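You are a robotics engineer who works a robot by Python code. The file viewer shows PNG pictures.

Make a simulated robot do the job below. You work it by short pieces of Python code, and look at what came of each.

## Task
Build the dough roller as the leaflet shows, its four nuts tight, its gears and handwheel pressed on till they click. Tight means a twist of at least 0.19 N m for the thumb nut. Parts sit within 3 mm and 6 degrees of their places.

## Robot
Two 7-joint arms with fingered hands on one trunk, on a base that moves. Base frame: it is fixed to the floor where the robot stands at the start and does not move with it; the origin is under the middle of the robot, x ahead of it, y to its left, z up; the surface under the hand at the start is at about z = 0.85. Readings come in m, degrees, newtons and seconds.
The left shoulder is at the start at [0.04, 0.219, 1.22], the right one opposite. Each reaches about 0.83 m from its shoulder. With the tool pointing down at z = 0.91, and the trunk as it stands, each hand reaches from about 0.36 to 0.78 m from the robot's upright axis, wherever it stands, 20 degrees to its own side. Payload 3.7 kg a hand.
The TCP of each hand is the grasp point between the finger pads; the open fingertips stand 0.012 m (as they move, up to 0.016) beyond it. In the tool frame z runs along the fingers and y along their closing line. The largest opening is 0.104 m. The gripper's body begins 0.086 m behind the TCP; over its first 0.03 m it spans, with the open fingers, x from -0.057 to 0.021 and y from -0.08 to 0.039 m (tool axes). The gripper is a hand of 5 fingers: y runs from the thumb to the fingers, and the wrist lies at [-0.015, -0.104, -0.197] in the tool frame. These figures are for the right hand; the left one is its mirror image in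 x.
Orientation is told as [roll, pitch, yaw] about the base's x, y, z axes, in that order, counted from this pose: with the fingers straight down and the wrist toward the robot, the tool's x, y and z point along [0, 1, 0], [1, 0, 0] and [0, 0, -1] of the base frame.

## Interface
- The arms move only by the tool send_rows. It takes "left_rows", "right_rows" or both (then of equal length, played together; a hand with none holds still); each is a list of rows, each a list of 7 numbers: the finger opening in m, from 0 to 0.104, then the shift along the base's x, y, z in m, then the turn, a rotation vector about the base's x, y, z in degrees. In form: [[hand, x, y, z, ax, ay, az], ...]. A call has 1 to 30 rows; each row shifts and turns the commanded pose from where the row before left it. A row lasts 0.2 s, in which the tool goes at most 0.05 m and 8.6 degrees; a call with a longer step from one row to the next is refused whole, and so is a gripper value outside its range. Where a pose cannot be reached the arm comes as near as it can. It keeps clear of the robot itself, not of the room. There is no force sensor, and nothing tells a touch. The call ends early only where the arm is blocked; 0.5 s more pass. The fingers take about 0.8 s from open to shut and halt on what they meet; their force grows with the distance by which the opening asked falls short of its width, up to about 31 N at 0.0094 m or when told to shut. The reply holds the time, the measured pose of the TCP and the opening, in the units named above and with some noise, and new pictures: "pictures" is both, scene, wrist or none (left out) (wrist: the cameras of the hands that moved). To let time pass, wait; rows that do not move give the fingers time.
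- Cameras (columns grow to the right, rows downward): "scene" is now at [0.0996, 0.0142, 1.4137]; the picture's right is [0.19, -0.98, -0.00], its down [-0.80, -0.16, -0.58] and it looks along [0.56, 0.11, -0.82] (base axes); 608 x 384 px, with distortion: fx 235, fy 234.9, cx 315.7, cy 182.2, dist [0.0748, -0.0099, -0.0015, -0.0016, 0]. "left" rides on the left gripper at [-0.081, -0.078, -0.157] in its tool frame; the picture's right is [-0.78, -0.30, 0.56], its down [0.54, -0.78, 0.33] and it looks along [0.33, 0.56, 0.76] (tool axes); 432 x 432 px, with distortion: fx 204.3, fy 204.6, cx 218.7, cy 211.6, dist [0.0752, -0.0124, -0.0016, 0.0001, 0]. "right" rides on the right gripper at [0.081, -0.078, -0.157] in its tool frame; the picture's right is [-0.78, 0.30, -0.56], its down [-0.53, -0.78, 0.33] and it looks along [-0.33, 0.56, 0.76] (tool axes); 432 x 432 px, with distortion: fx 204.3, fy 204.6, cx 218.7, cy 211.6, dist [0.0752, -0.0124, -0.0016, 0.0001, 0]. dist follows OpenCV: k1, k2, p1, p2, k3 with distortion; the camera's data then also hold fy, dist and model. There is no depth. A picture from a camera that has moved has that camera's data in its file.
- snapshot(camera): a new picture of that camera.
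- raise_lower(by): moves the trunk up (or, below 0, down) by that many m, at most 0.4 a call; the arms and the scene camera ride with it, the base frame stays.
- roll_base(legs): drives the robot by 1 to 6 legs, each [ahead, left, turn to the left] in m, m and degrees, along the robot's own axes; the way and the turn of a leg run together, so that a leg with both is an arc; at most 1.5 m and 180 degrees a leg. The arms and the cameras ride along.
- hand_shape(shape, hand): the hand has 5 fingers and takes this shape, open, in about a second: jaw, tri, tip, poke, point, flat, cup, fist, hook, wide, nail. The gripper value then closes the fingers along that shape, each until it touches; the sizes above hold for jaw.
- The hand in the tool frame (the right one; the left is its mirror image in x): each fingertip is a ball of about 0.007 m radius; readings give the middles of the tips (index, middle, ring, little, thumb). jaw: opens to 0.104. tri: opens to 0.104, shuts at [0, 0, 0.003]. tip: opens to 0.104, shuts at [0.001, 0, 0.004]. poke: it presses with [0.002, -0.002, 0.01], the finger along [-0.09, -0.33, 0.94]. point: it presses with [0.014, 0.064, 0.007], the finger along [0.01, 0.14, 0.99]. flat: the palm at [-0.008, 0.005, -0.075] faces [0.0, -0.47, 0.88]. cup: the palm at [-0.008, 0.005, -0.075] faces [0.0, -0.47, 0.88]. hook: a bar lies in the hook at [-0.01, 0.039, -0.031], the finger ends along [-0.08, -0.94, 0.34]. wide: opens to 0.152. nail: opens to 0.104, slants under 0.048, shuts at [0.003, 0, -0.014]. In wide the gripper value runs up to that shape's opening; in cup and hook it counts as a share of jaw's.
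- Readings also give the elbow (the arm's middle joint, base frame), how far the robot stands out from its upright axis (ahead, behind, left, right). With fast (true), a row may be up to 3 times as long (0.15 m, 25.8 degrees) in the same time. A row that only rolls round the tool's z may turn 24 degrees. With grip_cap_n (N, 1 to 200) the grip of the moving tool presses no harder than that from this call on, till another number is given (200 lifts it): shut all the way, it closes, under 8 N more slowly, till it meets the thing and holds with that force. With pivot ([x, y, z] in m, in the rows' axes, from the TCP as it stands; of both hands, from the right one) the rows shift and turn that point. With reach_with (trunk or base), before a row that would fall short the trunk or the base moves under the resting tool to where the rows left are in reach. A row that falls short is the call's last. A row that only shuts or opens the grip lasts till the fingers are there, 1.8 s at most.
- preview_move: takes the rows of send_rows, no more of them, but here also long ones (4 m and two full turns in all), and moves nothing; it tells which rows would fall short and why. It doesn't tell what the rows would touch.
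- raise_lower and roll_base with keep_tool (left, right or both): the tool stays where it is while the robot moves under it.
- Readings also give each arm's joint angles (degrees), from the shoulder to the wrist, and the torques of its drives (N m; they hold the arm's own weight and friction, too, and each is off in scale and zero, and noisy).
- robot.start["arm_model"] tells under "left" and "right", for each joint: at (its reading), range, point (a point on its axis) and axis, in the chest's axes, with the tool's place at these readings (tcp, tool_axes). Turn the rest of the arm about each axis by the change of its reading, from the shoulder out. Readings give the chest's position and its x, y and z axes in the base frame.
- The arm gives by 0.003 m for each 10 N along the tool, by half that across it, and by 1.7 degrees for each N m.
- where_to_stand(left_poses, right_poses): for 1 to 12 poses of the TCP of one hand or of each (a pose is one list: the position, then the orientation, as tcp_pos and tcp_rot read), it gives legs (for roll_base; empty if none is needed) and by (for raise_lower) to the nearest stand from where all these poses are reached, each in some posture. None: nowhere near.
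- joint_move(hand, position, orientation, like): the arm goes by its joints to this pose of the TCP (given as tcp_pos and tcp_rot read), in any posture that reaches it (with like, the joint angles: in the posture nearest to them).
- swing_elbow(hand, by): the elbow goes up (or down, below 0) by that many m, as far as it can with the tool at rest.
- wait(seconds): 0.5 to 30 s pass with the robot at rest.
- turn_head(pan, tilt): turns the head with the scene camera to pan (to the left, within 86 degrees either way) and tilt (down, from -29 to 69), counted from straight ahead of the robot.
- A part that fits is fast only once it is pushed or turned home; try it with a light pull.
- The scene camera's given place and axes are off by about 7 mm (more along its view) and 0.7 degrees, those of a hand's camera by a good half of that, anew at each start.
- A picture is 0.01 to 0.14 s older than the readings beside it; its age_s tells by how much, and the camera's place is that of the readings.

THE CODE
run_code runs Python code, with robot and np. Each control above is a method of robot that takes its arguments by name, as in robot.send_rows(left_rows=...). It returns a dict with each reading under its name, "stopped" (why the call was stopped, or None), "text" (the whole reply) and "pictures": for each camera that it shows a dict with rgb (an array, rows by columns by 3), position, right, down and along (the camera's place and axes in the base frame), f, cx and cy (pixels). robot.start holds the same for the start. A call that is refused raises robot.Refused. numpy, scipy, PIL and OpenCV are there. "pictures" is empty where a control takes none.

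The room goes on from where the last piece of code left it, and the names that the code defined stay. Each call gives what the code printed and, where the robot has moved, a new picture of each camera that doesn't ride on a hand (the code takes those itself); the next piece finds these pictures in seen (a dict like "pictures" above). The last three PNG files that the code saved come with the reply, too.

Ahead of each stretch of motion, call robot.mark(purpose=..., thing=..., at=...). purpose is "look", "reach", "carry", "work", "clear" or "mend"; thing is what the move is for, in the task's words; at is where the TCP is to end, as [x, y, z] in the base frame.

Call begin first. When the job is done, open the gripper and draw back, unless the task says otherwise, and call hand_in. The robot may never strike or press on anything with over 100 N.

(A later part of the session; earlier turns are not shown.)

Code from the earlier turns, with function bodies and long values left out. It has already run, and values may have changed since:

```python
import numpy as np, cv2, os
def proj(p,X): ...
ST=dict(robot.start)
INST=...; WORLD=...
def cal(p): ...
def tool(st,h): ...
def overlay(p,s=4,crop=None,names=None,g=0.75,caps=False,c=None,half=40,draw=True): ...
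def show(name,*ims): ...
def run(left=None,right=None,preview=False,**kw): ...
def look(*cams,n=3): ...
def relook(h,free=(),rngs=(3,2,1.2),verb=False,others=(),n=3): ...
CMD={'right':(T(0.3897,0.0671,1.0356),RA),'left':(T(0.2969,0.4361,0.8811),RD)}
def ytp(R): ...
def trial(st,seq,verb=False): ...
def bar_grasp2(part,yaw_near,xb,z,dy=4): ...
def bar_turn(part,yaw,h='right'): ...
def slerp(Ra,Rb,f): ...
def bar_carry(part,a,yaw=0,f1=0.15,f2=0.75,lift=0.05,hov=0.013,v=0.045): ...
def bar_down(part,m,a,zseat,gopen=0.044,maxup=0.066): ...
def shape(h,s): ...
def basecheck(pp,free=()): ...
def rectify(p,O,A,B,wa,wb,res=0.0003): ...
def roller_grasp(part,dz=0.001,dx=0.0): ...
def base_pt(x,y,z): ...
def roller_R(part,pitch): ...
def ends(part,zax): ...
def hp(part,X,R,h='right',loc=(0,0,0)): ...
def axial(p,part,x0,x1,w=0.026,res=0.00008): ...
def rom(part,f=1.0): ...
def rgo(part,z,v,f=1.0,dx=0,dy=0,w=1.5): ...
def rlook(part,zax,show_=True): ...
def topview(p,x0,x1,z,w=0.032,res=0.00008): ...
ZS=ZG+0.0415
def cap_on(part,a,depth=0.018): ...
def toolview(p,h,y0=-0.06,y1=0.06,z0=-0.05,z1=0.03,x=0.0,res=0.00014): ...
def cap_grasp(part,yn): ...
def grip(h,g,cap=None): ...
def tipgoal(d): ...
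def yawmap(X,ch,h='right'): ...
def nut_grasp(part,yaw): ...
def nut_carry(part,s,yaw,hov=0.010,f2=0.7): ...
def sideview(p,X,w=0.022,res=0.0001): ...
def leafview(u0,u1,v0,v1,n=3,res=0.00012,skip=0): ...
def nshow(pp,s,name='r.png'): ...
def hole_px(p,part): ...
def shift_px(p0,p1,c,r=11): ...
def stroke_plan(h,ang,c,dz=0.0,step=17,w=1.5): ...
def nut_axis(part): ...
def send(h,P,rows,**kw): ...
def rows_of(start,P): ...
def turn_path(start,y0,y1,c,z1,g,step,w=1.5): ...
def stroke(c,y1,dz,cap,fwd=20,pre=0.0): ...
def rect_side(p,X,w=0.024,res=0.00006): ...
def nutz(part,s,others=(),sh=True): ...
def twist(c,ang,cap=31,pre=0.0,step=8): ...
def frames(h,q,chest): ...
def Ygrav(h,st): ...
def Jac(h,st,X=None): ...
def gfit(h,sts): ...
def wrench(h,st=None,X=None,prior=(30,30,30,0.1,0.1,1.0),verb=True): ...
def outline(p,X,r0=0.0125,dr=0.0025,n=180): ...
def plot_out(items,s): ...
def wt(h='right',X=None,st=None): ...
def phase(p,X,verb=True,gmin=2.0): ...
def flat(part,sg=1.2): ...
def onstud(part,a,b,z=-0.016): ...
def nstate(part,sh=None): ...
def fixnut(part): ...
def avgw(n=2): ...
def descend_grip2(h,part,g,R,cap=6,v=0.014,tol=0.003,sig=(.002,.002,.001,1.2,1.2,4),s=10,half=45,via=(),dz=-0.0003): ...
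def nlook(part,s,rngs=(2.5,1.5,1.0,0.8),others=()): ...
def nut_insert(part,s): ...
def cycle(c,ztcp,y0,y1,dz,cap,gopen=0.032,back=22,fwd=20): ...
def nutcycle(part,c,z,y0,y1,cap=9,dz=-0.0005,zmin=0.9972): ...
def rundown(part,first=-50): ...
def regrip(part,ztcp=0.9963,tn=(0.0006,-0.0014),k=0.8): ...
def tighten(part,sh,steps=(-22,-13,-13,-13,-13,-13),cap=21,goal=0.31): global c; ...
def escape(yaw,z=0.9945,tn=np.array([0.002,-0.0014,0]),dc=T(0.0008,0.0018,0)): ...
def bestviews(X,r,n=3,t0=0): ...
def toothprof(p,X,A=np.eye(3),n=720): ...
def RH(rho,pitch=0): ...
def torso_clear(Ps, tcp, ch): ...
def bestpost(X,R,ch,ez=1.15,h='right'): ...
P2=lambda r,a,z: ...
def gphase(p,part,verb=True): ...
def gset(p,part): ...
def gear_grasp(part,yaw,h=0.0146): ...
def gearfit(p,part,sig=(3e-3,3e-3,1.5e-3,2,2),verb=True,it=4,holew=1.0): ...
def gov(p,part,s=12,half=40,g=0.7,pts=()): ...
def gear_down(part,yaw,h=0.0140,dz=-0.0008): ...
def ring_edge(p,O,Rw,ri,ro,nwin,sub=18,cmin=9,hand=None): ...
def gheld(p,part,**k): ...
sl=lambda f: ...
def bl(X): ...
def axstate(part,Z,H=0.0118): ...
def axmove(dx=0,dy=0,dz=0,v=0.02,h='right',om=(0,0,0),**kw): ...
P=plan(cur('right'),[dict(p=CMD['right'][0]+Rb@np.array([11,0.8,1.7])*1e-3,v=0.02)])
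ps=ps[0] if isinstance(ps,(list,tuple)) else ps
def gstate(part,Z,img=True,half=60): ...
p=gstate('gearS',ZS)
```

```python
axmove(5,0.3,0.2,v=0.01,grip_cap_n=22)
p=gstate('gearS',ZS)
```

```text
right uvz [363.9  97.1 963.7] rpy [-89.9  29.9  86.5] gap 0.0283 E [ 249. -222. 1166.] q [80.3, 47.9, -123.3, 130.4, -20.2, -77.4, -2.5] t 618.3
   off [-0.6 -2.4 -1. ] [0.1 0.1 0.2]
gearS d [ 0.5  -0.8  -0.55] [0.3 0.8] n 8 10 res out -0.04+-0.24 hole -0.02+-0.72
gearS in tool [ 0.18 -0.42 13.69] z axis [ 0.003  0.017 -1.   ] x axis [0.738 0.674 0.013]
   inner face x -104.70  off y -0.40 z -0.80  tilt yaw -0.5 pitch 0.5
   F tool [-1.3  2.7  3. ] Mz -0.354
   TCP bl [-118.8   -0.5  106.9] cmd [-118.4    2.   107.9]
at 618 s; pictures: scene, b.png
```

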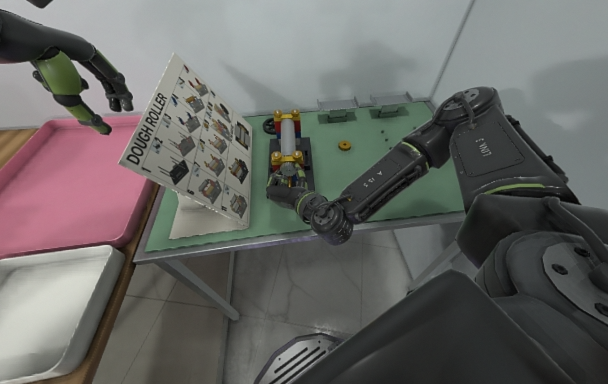

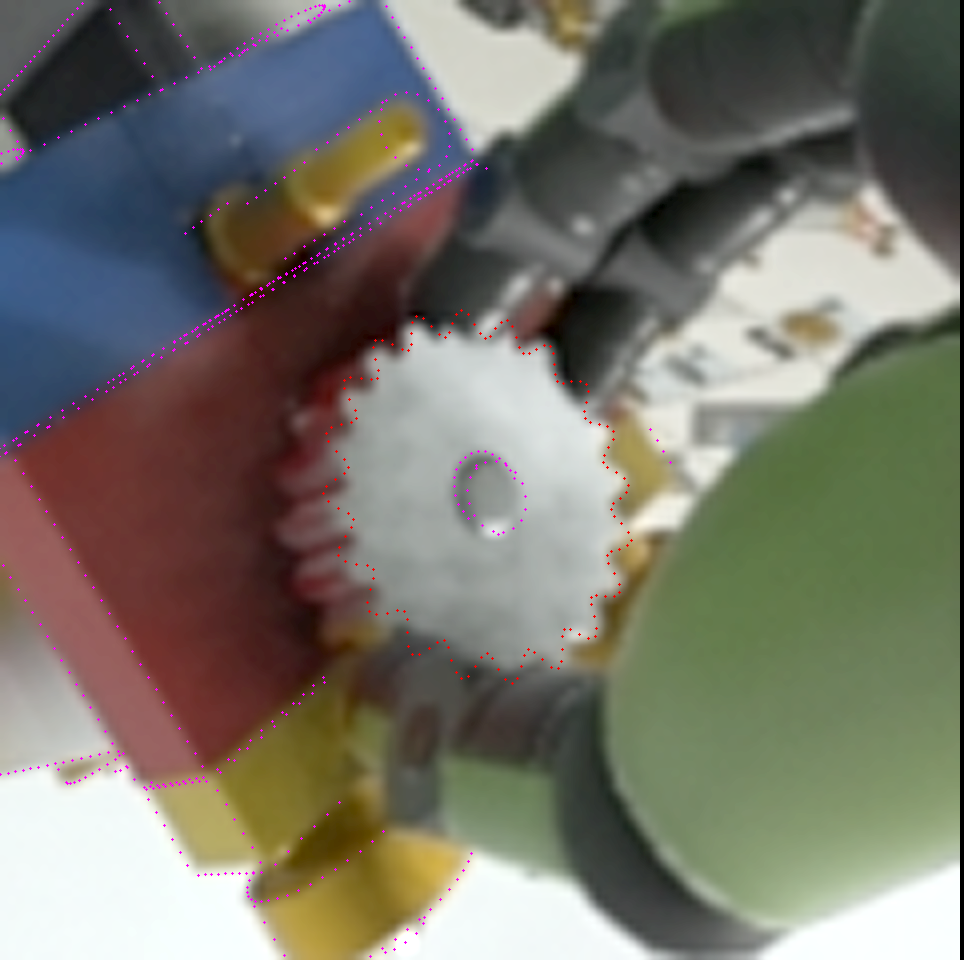

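```python
axmove(3,0,0,v=0.008)
p=gstate('gearS',ZS); print(ST['right_fingertips'])
```

```text
right uvz [367.1  96.9 965.5] rpy [-89.9  29.9  86.5] gap 0.0281 E [ 247. -222. 1163.] q [80.5, 48.1, -123.2, 130.1, -20.1, -76.6, -2.4] t 619.3
   off [-0.4 -2.4  0.8] [0.1 0.1 0.2]
gearS d [ 0.71 -0.04  0.04] [0.5 0.8] n 9 10 res out -0.04+-0.29 hole 0.23+-0.81
gearS in tool [ 0.63 -0.11 13.66] z axis [ 0.008  0.033 -0.999] x axis [0.738 0.674 0.028]
   inner face x -102.71  off y -0.13 z -0.51  tilt yaw -1.1 pitch 1.3
   F tool [0.2 5.1 7.7] Mz -0.268
   TCP bl [-115.6   -0.4  108.7] cmd [-115.4    2.   107.9]
[[0.01, 0.0214, 0.0042], [-0.009, 0.0219, 0.0038], [-0.0244, -0.0048, -0.0646], [-0.0372, -0.0063, -0.071], [0.0005, -0.0253, 0.0034]]
at 619 s; pictures: scene, b.png
```

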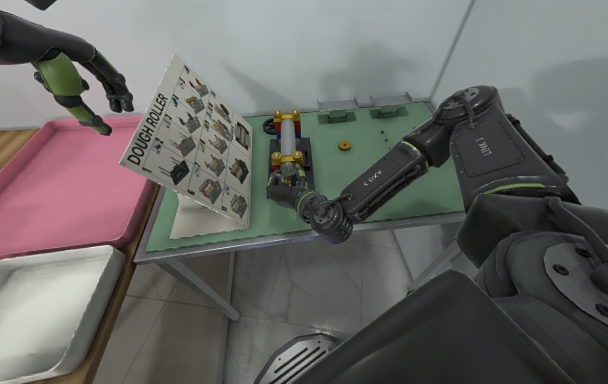

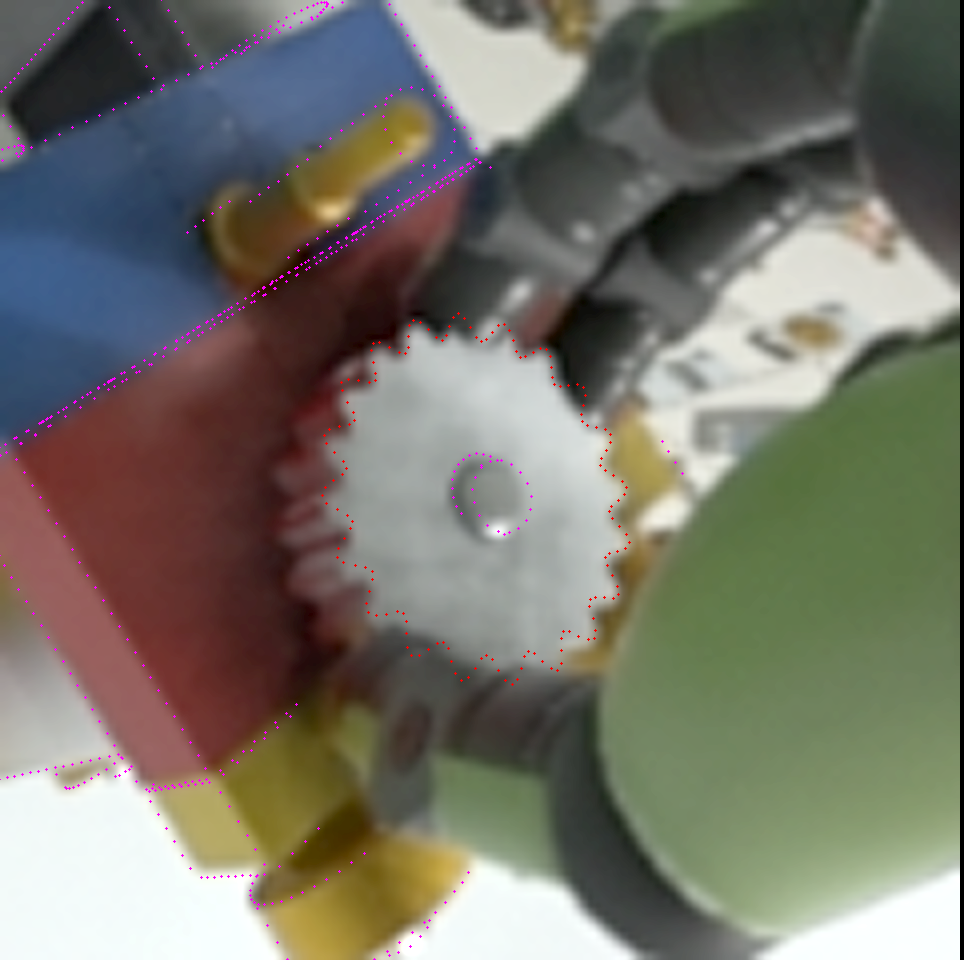

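```python
pa=p
axmove(4,-0.5,-0.3,v=0.008)
p=gstate('gearS',ZS,img=False); print(ST['right_fingertips'])
def crop(p,X,half=40,s=10,g=0.8):
    return overlay(p,s,c=X,half=half,draw=False,g=g)
Xs=base_pt(-0.116,0,ZS)
show('b.png',crop(pa,Xs),crop(p,Xs))
```

```text
right uvz [367.6  97.  965.5] rpy [-89.8  29.8  86.7] gap 0.0279 E [ 247. -221. 1166.] q [80.5, 48.2, -123.2, 129.8, -20.0, -76.2, -2.4] t 620.0
   off [-3.8 -1.6  1.1] [0.2 0.2 0.3]
gearS d [-0.34  0.09  0.1 ] [0.1 0.3] n 9 10 res out -0.04+-0.20 hole 0.12+-0.83
gearS in tool [ 0.42 -0.46 13.55] z axis [ 0.009  0.038 -0.999] x axis [0.738 0.674 0.032]
   inner face x -102.38  off y -0.14 z -0.16  tilt yaw -1.3 pitch 1.5
   F tool [0.8 1.2 9.5] Mz -0.024
   TCP bl [-115.1   -0.4  108.7] cmd [-111.4    1.5  107.6]
[[0.01, 0.0214, 0.0042], [-0.009, 0.0219, 0.0038], [-0.0244, -0.0048, -0.0646], [-0.0372, -0.0063, -0.071], [0.0005, -0.0253, 0.0034]]
at 620 s; pictures: scene, b.png
```

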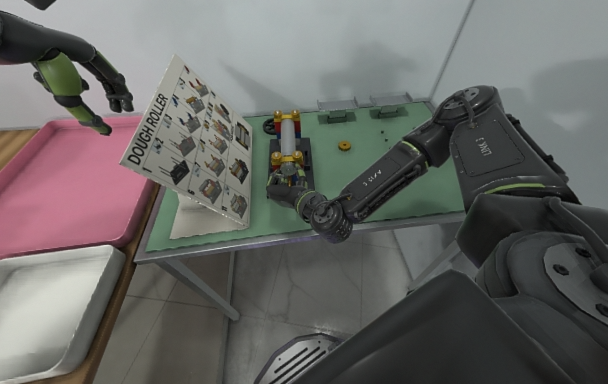

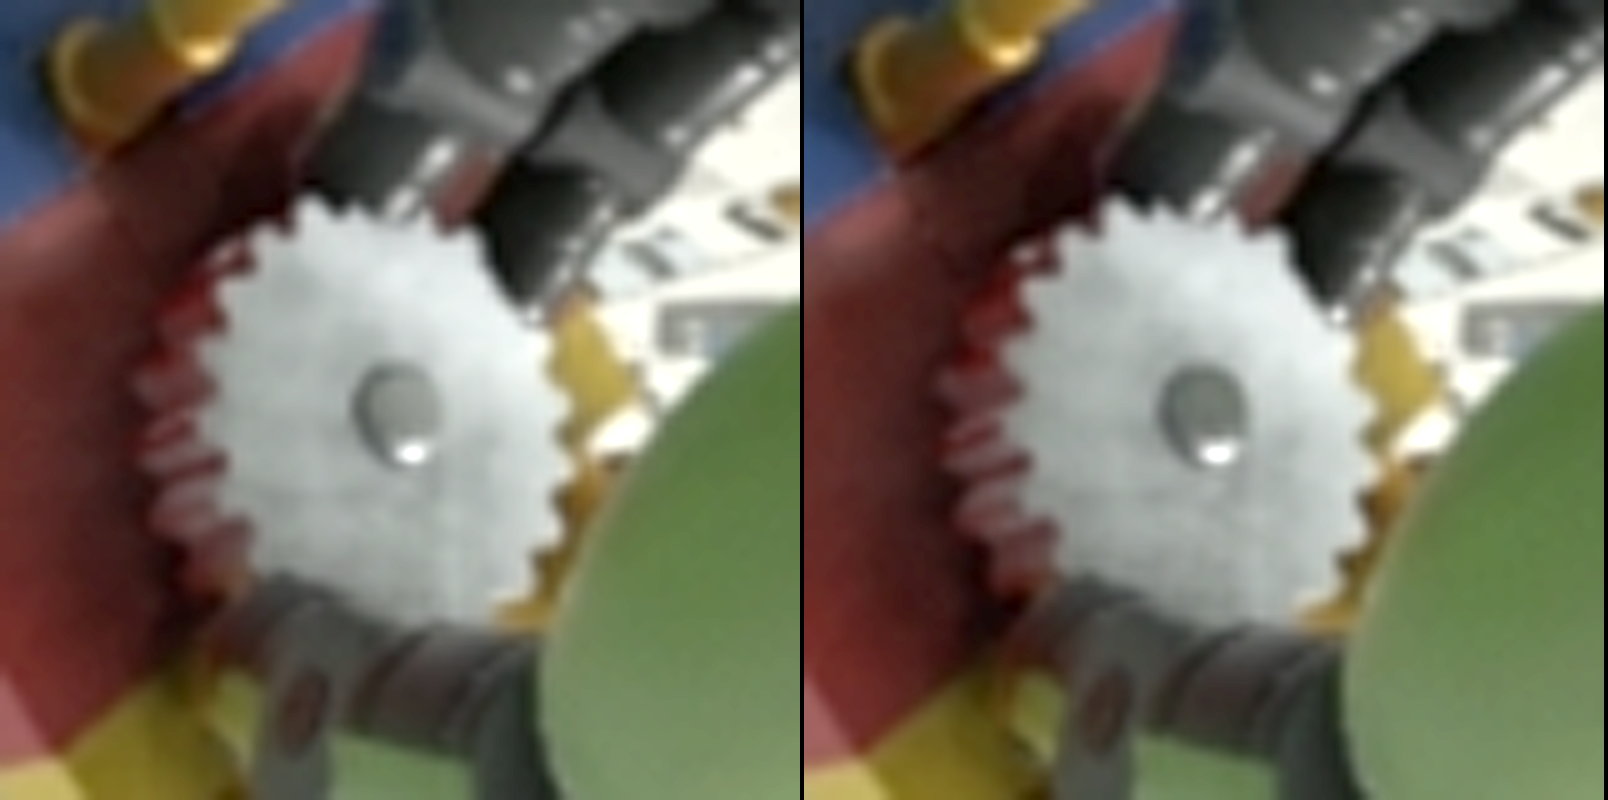

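```python
pb=p
axmove(5,0,0,v=0.01)
p=gstate('gearS',ZS,img=False); print(ST['right_fingertips'])
show('b.png',crop(pb,Xs),crop(p,Xs))
```

```text
right uvz [369.   97.8 964.3] rpy [-89.7  30.   87. ] gap 0.0284 E [ 247. -221. 1166.] q [80.7, 48.3, -122.9, 129.3, -19.6, -75.2, -2.3] t 620.9
   off [-7.5 -0.4 -0.1] [-0.   0.3  0.6]
gearS d [0.   0.17 1.02] [-0.6 -0.2] n 8 8 res out -0.04+-0.18 hole 0.78+-0.45
gearS in tool [ 0.51 -0.43 12.54] z axis [ 0.013  0.028 -1.   ] x axis [0.738 0.674 0.028]
   inner face x -102.38  off y 0.67 z -0.33  tilt yaw -0.5 pitch 1.2
   F tool [-0.3  4.9 18.4] Mz -0.165
   TCP bl [-113.8    0.6  107.5] cmd [-106.4    1.5  107.6]
[[0.01, 0.0214, 0.0042], [-0.0088, 0.0213, 0.0024], [-0.0244, -0.0048, -0.0646], [-0.0372, -0.0063, -0.071], [0.0001, -0.0262, 0.0028]]
at 621 s; pictures: scene, b.png
```

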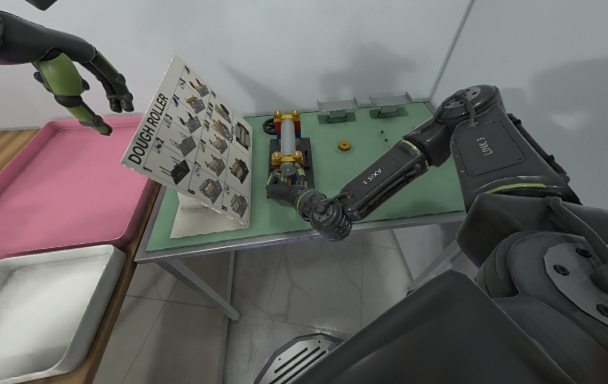

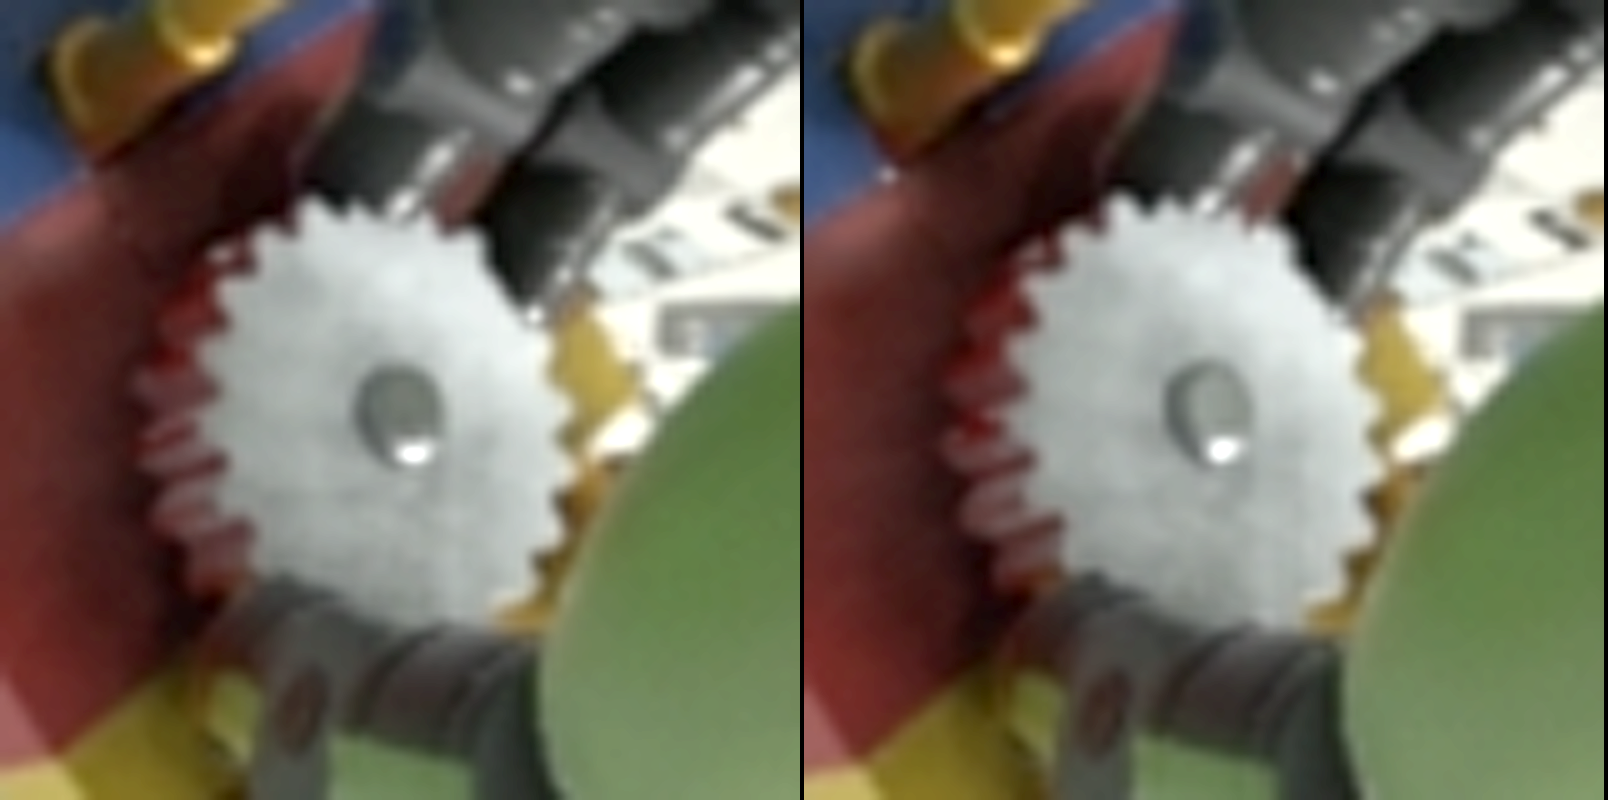

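```python
pc=p
axmove(-15,0,0,v=0.02)
p=gstate('gearS',ZS,img=False); print(ST['right_fingertips'])
show('b.png',crop(pc,Xs),crop(p,Xs))
```

```text
right uvz [365.3  99.2 965. ] rpy [-89.9  30.   86.5] gap 0.028 E [ 248. -221. 1164.] q [80.0, 48.0, -122.7, 130.7, -20.0, -77.6, -3.0] t 621.9
   off [ 3.9 -0.   0.6] [-0.   0.1  0.2]
gearS d [ 0.7   1.39 -0.26] [ 0.3 -0.5] n 8 8 res out -0.10+-0.18 hole 0.69+-0.38
gearS in tool [ 2.07 -0.96 12.8 ] z axis [ 0.003  0.025 -1.   ] x axis [0.738 0.674 0.02 ]
   inner face x -105.10  off y -0.93 z -0.47  tilt yaw -0.9 pitch 0.8
   F tool [-1.7 -0.3 -1.3] Mz -0.046
   TCP bl [-117.5    1.7  108.2] cmd [-121.4    1.5  107.6]
[[0.01, 0.0214, 0.0042], [-0.0089, 0.0214, 0.004], [-0.0244, -0.0048, -0.0646], [-0.0372, -0.0063, -0.071], [0.0019, -0.0247, 0.0034]]
at 622 s; pictures: scene, b.png
```

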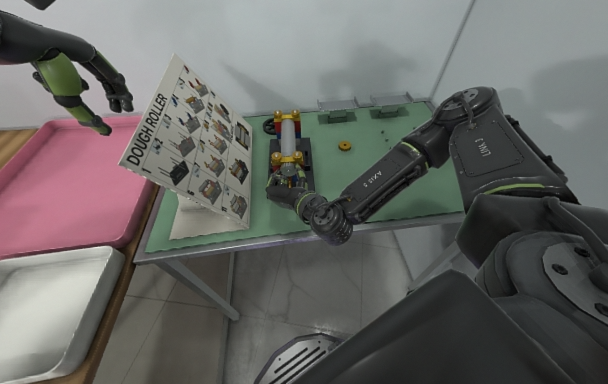

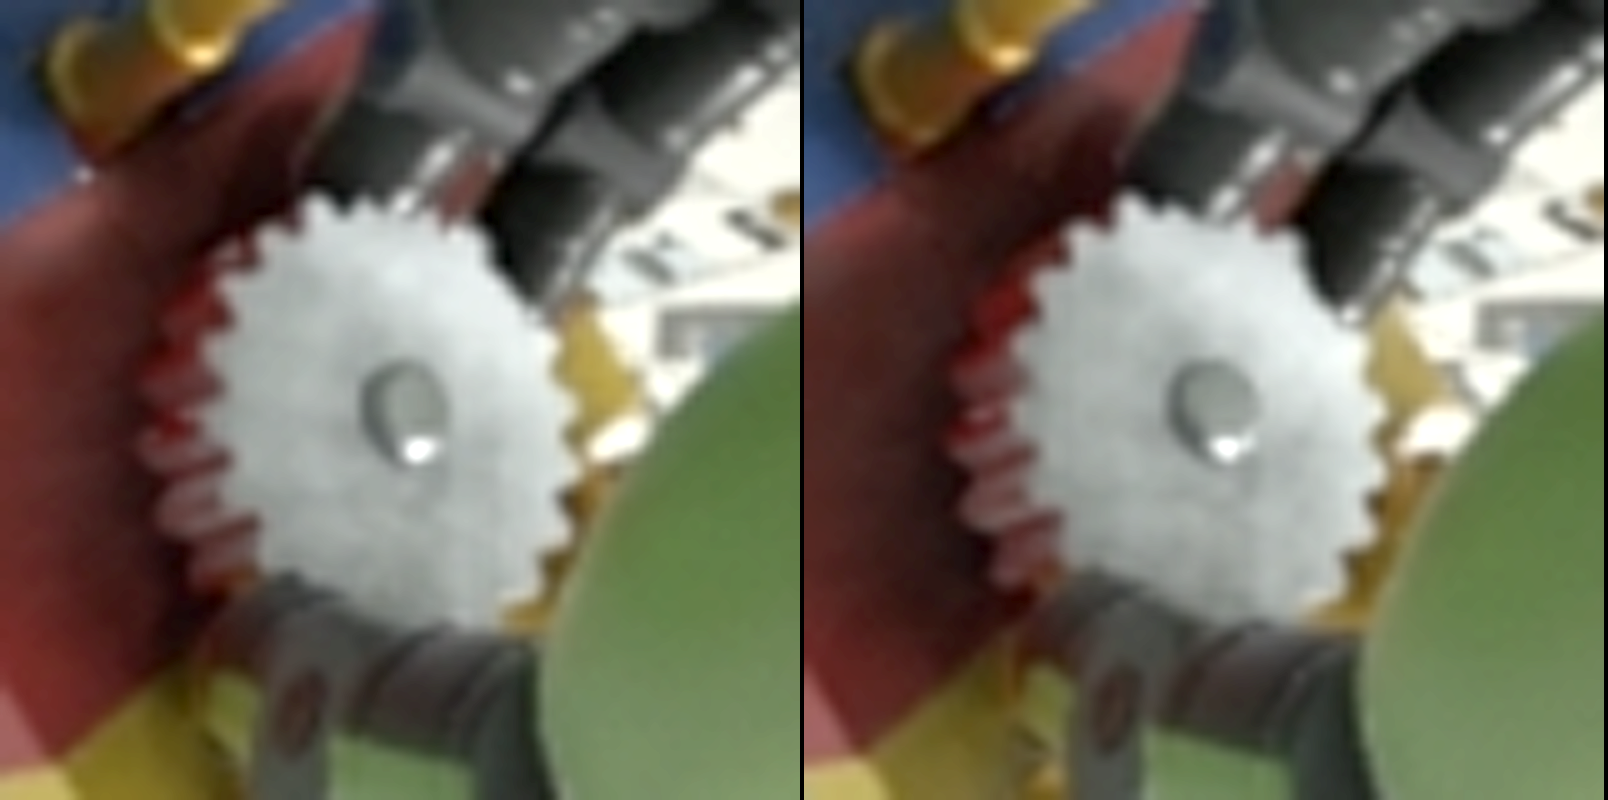

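```python
pd=p
axmove(-2.5,0,0,v=0.012)
p=gstate('gearS',ZS,img=False); print(ST['right_fingertips'])
show('b.png',crop(pd,Xs),crop(p,Xs))
```

```text
right uvz [361.9  97.9 964.2] rpy [-89.9  30.   86.5] gap 0.0282 E [ 252. -220. 1162.] q [79.5, 47.8, -122.8, 131.0, -20.5, -78.1, -2.9] t 623.0
   off [ 2.9 -1.4 -0.2] [-0.   0.1  0.2]
gearS d [-1.01  0.29  1.08] [ 0.5 -0.8] n 7 10 res out 0.00+-0.20 hole 0.27+-0.12
gearS in tool [ 1.71 -1.8  11.69] z axis [-0.013  0.022 -1.   ] x axis [0.738 0.674 0.005]
   inner face x -111.08  off y -1.70 z -0.93  tilt yaw -1.2 pitch -0.1
   F tool [-0.6  4.   3.5] Mz -0.480
   TCP bl [-120.9    0.2  107.4] cmd [-123.9    1.5  107.6]
[[0.0092, 0.021, 0.0037], [-0.0089, 0.0214, 0.004], [-0.0244, -0.0048, -0.0646], [-0.0372, -0.0063, -0.071], [0.0009, -0.0249, 0.0028]]
at 623 s; pictures: scene, b.png
```

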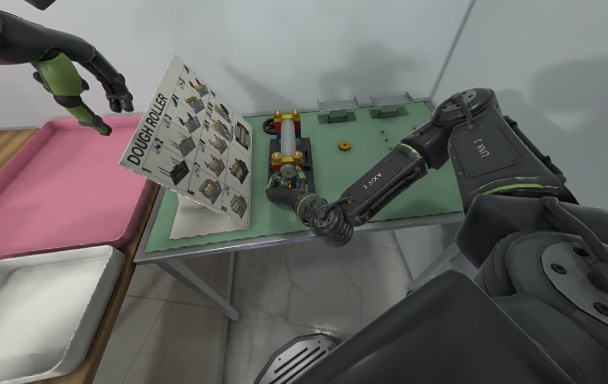

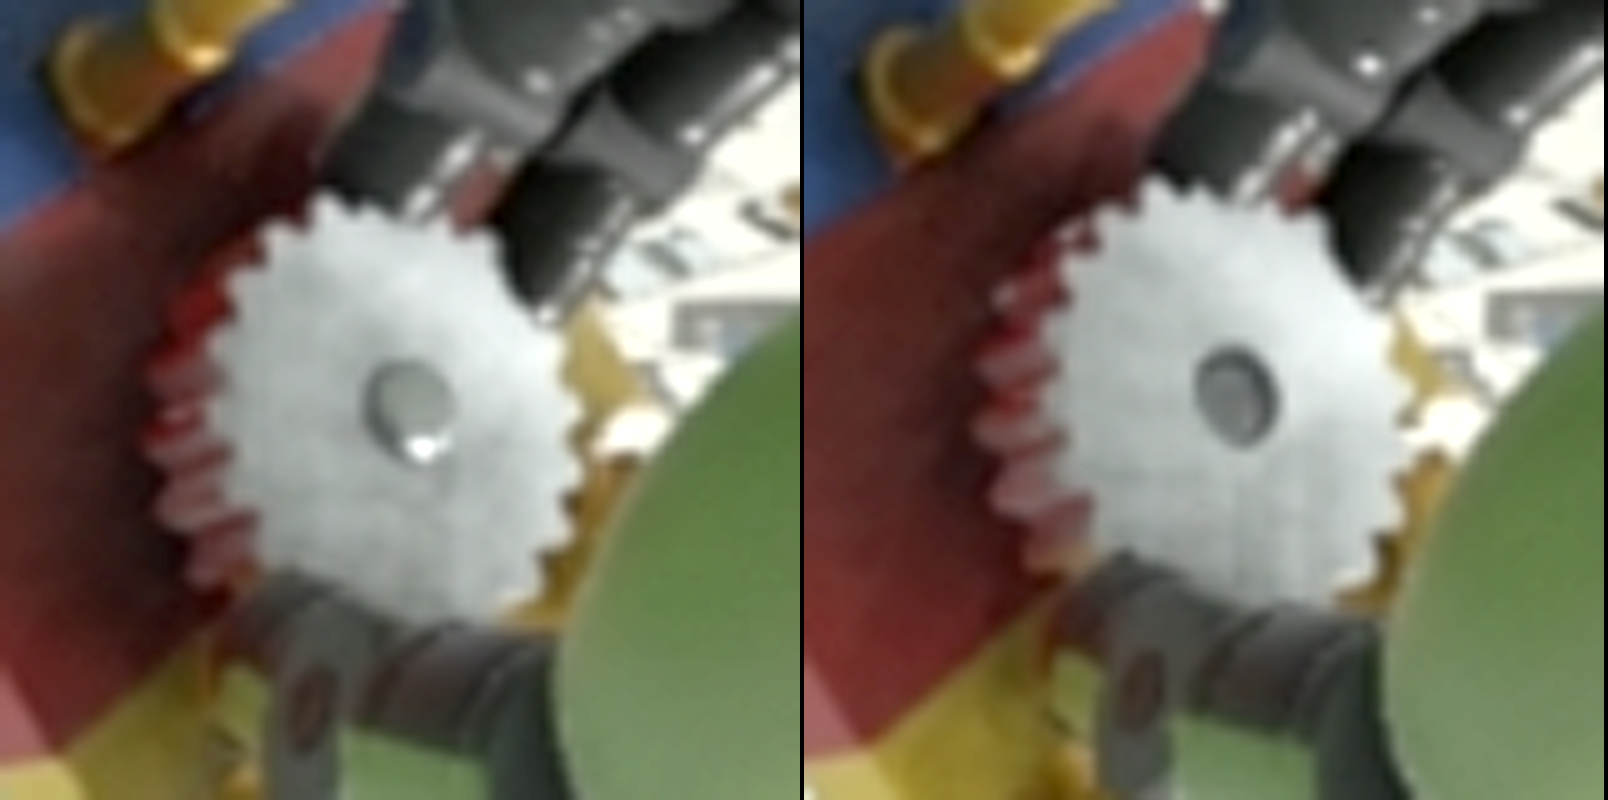

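```python
pe=p
def gcrop(p,c,half=26,s=10):
    M=np.array([[1/s,0,c[0]-half+0.5/s],[0,1/s,c[1]-half+0.5/s]],float)
    return cv2.warpAffine(p['rgb'].astype(np.float32),M,(2*half*s,2*half*s),flags=cv2.INTER_CUBIC|cv2.WARP_INVERSE_MAP)
c0=proj(cal(pb),base_pt(-0.1142,0,ZS)[None])[0]; print(c0)
ref=gcrop(pb,c0); g0=cv2.cvtColor(ref,cv2.COLOR_RGB2GRAY)
yy,xx=np.mgrid[:520,:520]; rr=np.hypot((xx-260)/0.88,(yy-260)); mask=((rr>150)&(rr<245)&((xx<250)&(yy<380)|(yy<120))).astype(np.uint8)
outs=[]
for q_ in (pa,pb,pc,pd,pe):
    im=gcrop(q_,c0); g=cv2.cvtColor(im,cv2.COLOR_RGB2GRAY); W=np.eye(2,3,dtype=np.float32)
    sh,_=cv2.phaseCorrelate(g0,g); W[:,2]=sh
    cc,W=cv2.findTransformECC(g0,g,W,cv2.MOTION_EUCLIDEAN,(3,100,1e-6),mask,5)
    al=cv2.warpAffine(im,W,(520,520),flags=cv2.INTER_CUBIC|cv2.WARP_INVERSE_MAP); print(cc,W.round(3).tolist())
    o=np.clip((al[160:360,160:360]-60)*1.6,0,255).astype(np.uint8); o=cv2.resize(o,None,fx=1.9,fy=1.9)
    for k in range(0,380,38): o[k,::4]=(255,0,0); o[::4,k]=(255,0,0)
    outs.append(o)
show('b.png',*outs)
```

```text
[218.3451 250.7574]
0.997130897364742 [[1.0, 0.0, -1.7879999876022339], [-0.0, 1.0, -0.2809999883174896]]
1.0000000061757488 [[1.0, 0.0, -0.0], [-0.0, 1.0, 0.0]]
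0.98903743978573 [[1.0, 0.006000000052154064, 3.257999897003174], [-0.006000000052154064, 1.0, -2.7139999866485596]]
0.9909075169073946 [[0.9990000128746033, -0.039000000804662704, -2.9839999675750732], [0.039000000804662704, 0.9990000128746033, -10.777999877929688]]
0.9883493054014123 [[1.0, -0.029999999329447746, 1.5989999771118164], [0.029999999329447746, 1.0, -4.767000198364258]]
at 623 s; pictures: b.png
```

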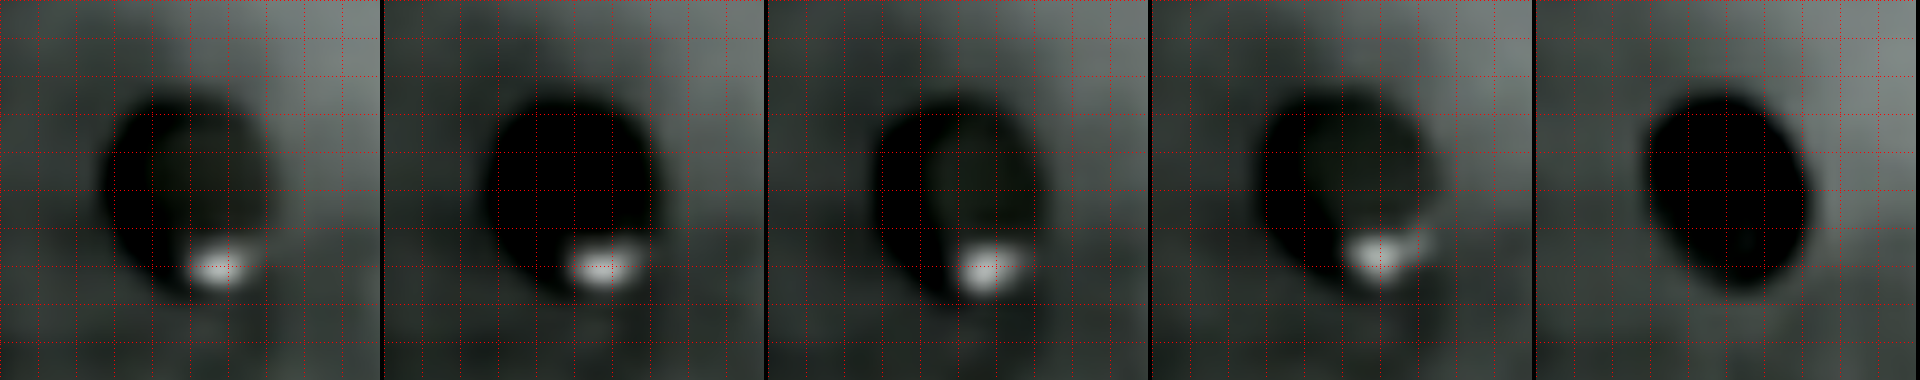

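```python
robot.mark(purpose='mend',thing='silver gear',at=[float(x) for x in base_pt(-0.139,0,ZS)])
axmove(-17,-0.5,0,v=0.03)
p=gstate('gearS',ZS,img=True); print(ST['right_fingertips'])
```

```text
right uvz [345.2  97.9 963.8] rpy [-89.9  30.   86.5] gap 0.0282 E [ 248. -216. 1153.] q [77.9, 47.1, -122.9, 133.4, -21.6, -81.7, -3.7] t 624.3
   off [ 3.3 -2.  -0.6] [-0.   0.1  0.2]
gearS d [-0.19 -0.7  -0.99] [ 0.6 -0.5] n 4 10 res out -0.08+-0.10 hole 0.02+-0.10
gearS in tool [ 1.28 -1.46 12.69] z axis [-0.027  0.025 -0.999] x axis [ 0.738  0.675 -0.003]
   inner face x -126.31  off y -3.20 z -0.55  tilt yaw -1.8 pitch -0.7
   F tool [-2.2  3.2  1.7] Mz -0.652
   TCP bl [-137.5   -0.8  107. ] cmd [-140.9    1.   107.6]
[[0.0092, 0.021, 0.0037], [-0.0089, 0.0214, 0.004], [-0.0244, -0.0048, -0.0646], [-0.0372, -0.0063, -0.071], [0.0009, -0.0249, 0.0028]]
at 624 s; pictures: scene, b.png
```

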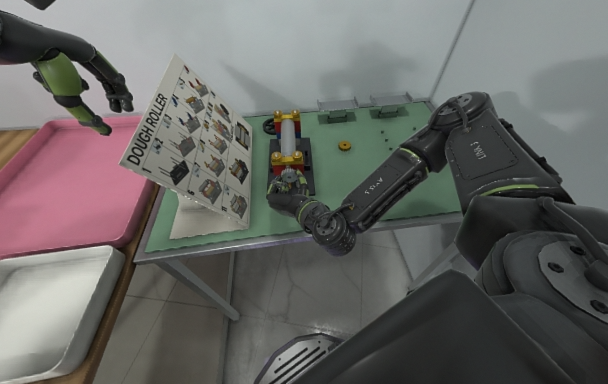

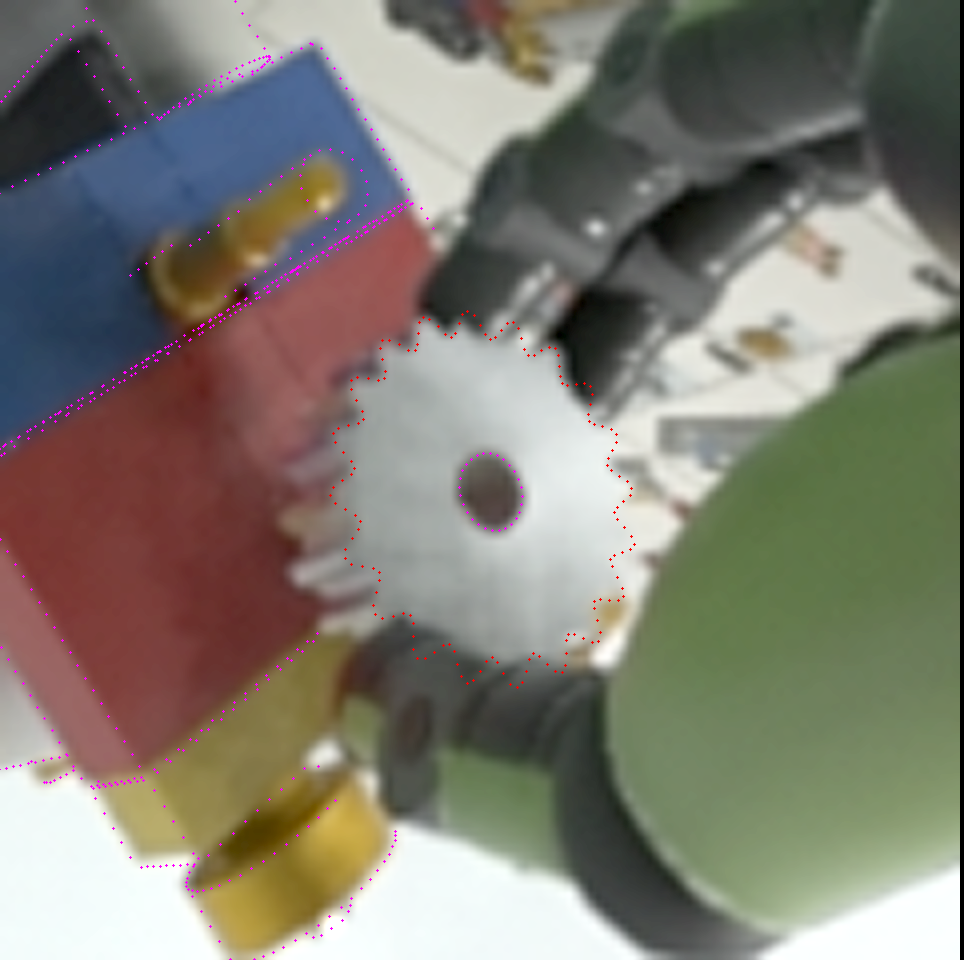

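```python
def gfix(part,z=0.0137):
    # slide the in-hand estimate along the viewing ray to a known depth
    I=INST[WORLD[part]]; print({k:(v if not isinstance(v,np.ndarray) else v.round(4).tolist()) for k,v in I.items() if k in('par','t','t0','sig')})
gfix('gearS')
robot.mark(purpose='carry',thing='silver gear',at=[float(x) for x in base_pt(-0.135,0,ZS)])
axmove(5.4,2.0,0.5,v=0.012)
p=gstate('gearS',ZS,img=True)
```

```text
{'t': [0.0013, -0.0015, 0.0127], 't0': [0.0013, -0.0016, 0.0143], 'sig': [0.002, 0.002, 0.001, 0.0698, 0.0698, 0.0698]}
right uvz [349.1  99.1 965.1] rpy [-89.9  30.   86.5] gap 0.0282 E [ 250. -216. 1153.] q [78.2, 47.1, -122.5, 132.5, -21.0, -80.5, -3.6] t 625.2
   off [ 1.6 -2.5  0.2] [-0.   0.1  0.2]
gearS d [ 0.01 -0.23 -0.34] [-0.3  0. ] n 5 10 res out -0.04+-0.09 hole 0.05+-0.10
gearS in tool [ 1.09 -1.25 13.04] z axis [-0.023  0.021 -1.   ] x axis [ 0.738  0.675 -0.003]
   inner face x -120.39  off y -0.35 z -0.34  tilt yaw -1.4 pitch -0.6
   F tool [-1.   1.8  2.6] Mz -0.103
   TCP bl [-133.7    0.6  108.3] cmd [-135.5    3.   108.1]
at 625 s; pictures: scene, b.png
```

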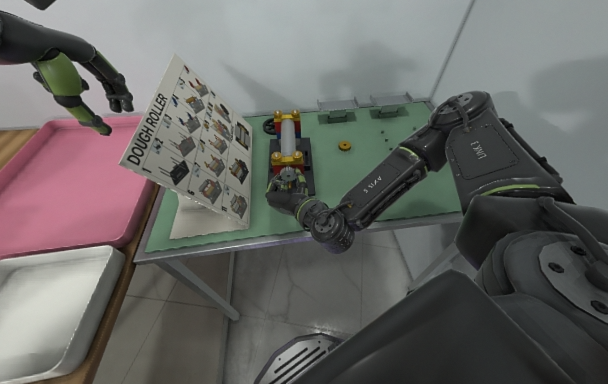

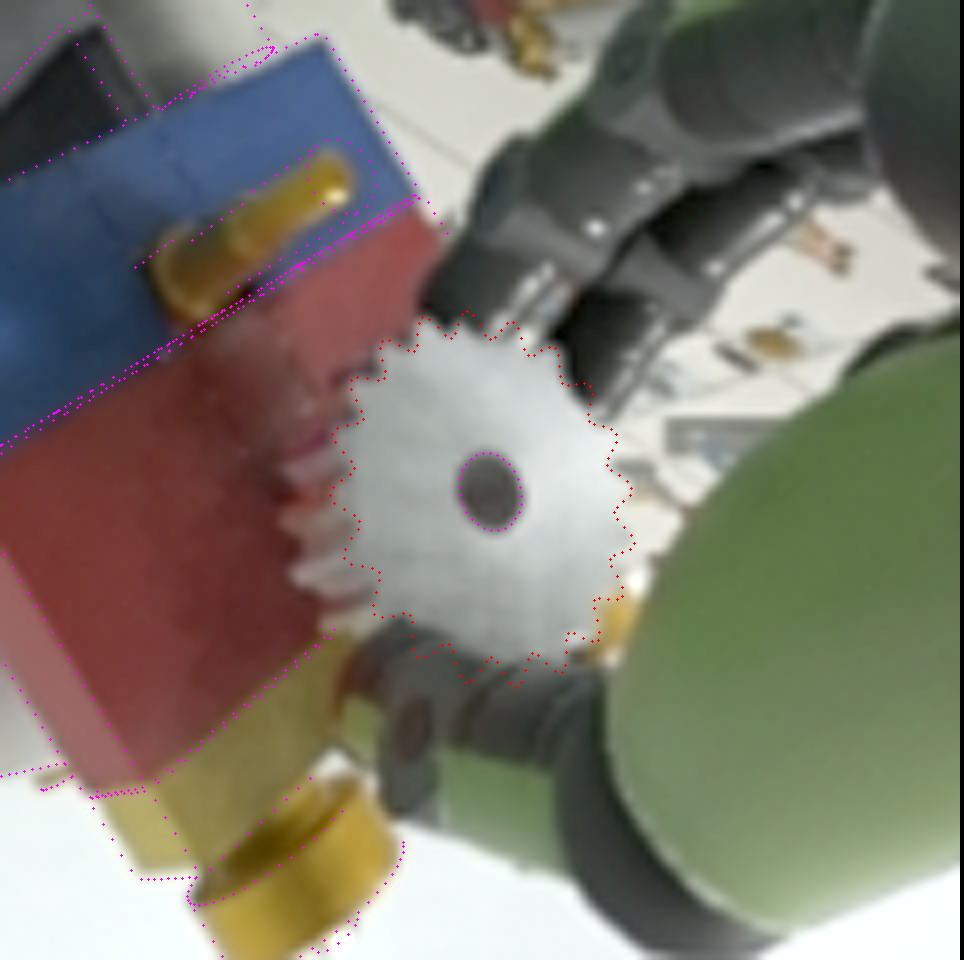

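```python
robot.mark(purpose='work',thing='silver gear',at=[float(x) for x in base_pt(-0.114,0,ZS)])
axmove(19,-0.3,0.0,v=0.015,om=(0,0,0.7))
p=gstate('gearS',ZS,img=False); print(ST['right_fingertips']); pf=p
show('b.png',crop(pb,Xs),crop(p,Xs))
```

```text
right uvz [367.8  98.4 965.2] rpy [-89.7  29.8  87. ] gap 0.0279 E [ 249. -221. 1162.] q [80.6, 48.2, -123.1, 130.1, -20.0, -76.1, -2.6] t 626.3
   off [ 1.4 -1.6  0.3] [ 0.2  0.3 -0.1]
gearS d [0.4  0.08 0.92] [0.  0.9] n 8 8 res out -0.04+-0.22 hole 0.57+-0.48
gearS in tool [ 1.28 -1.15 12.12] z axis [-0.011  0.033 -0.999] x axis [0.739 0.674 0.014]
   inner face x -103.43  off y 0.13 z -0.65  tilt yaw -1.1 pitch 0.2
   F tool [-2.4  3.   5.3] Mz -0.317
   TCP bl [-115.     1.1  108.4] cmd [-116.5    2.7  108.1]
[[0.0092, 0.021, 0.0037], [-0.0089, 0.0214, 0.004], [-0.0244, -0.0048, -0.0646], [-0.0372, -0.0063, -0.071], [-0.0005, -0.0248, 0.0029]]
at 626 s; pictures: scene, b.png
```

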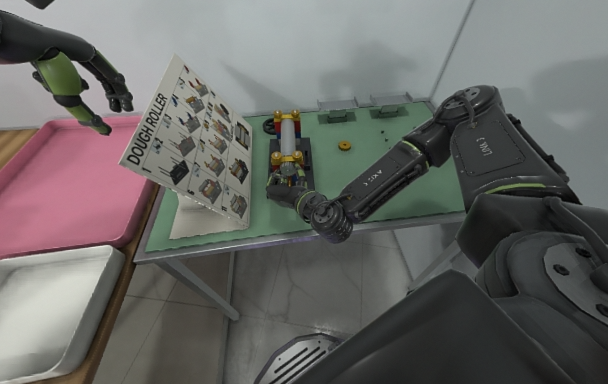

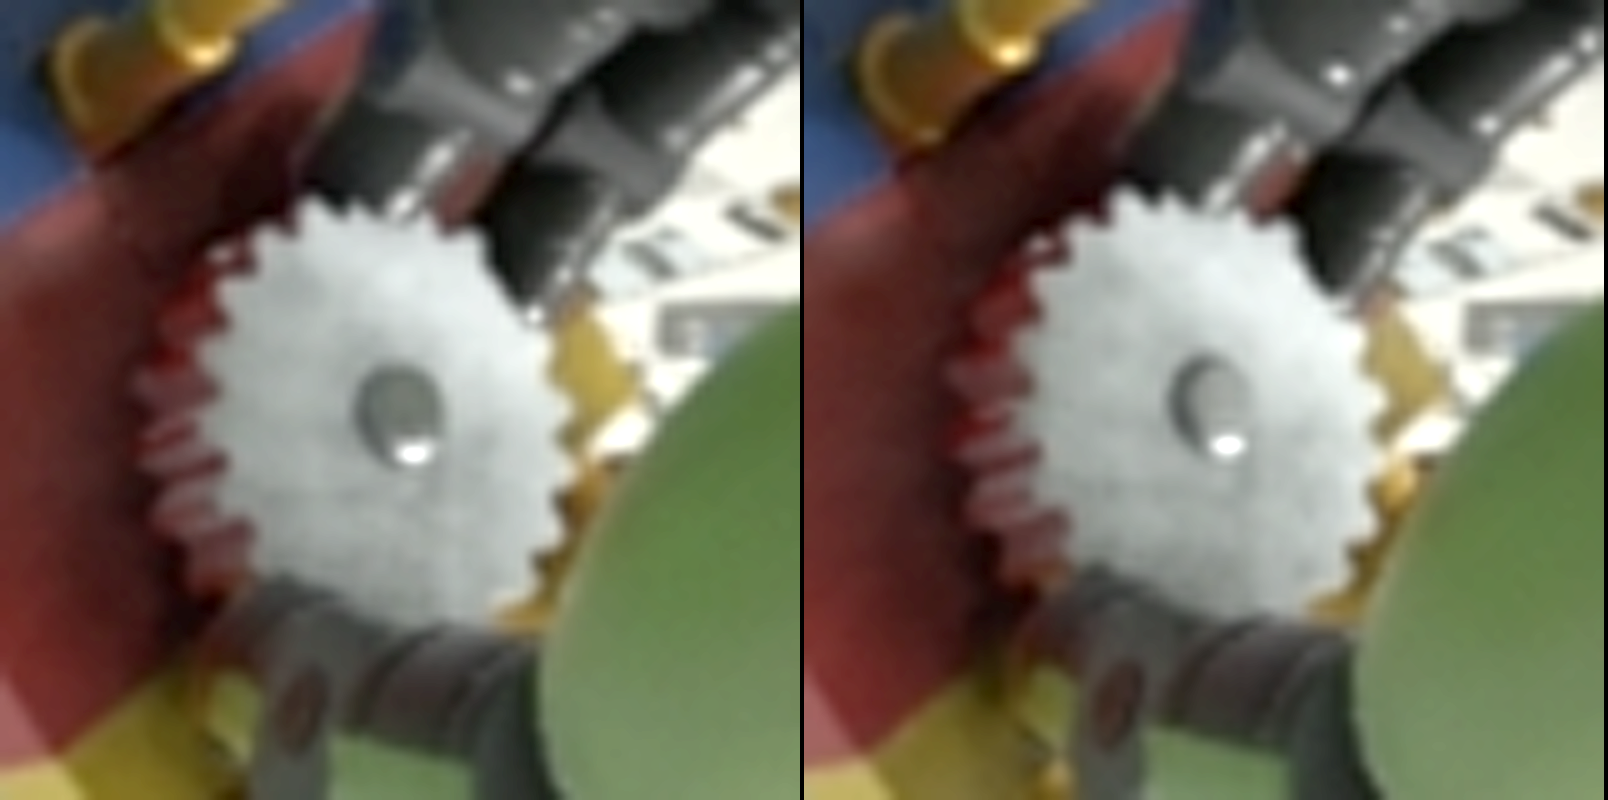

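```python
axmove(15,-0.5,0.0,v=0.015,grip_cap_n=200)
p=gstate('gearS',ZS,img=False); print(ST['right_fingertips']); pg=p
show('b.png',crop(pf,Xs),crop(p,Xs))
```

```text
right uvz [371.   98.5 963.7] rpy [-89.7  29.8  87.2] gap 0.0224 E [ 246. -224. 1166.] q [80.7, 48.7, -122.7, 128.9, -19.8, -74.2, -2.2] t 627.6
   off [-10.3  -0.1  -1.2] [0.2 0.3 0.1]
gearS d [ 0.5  -0.84  0.28] [-1.2  0.6] n 8 10 res out -0.04+-0.16 hole 0.20+-0.86
gearS in tool [ 0.81 -0.09 11.87] z axis [ 0.011  0.025 -1.   ] x axis [0.739 0.674 0.025]
   inner face x -100.93  off y 1.76 z -0.09  tilt yaw -0.2 pitch 1.0
   F tool [-0.   5.2 22. ] Mz -0.060
   TCP bl [-111.8    1.4  106.9] cmd [-101.5    2.2  108.1]
[[0.0111, 0.017, 0.0035], [-0.0101, 0.0177, 0.0033], [-0.0244, -0.0048, -0.0646], [-0.0372, -0.0063, -0.071], [0.001, -0.0227, 0.0021]]
at 628 s; pictures: scene, b.png
```

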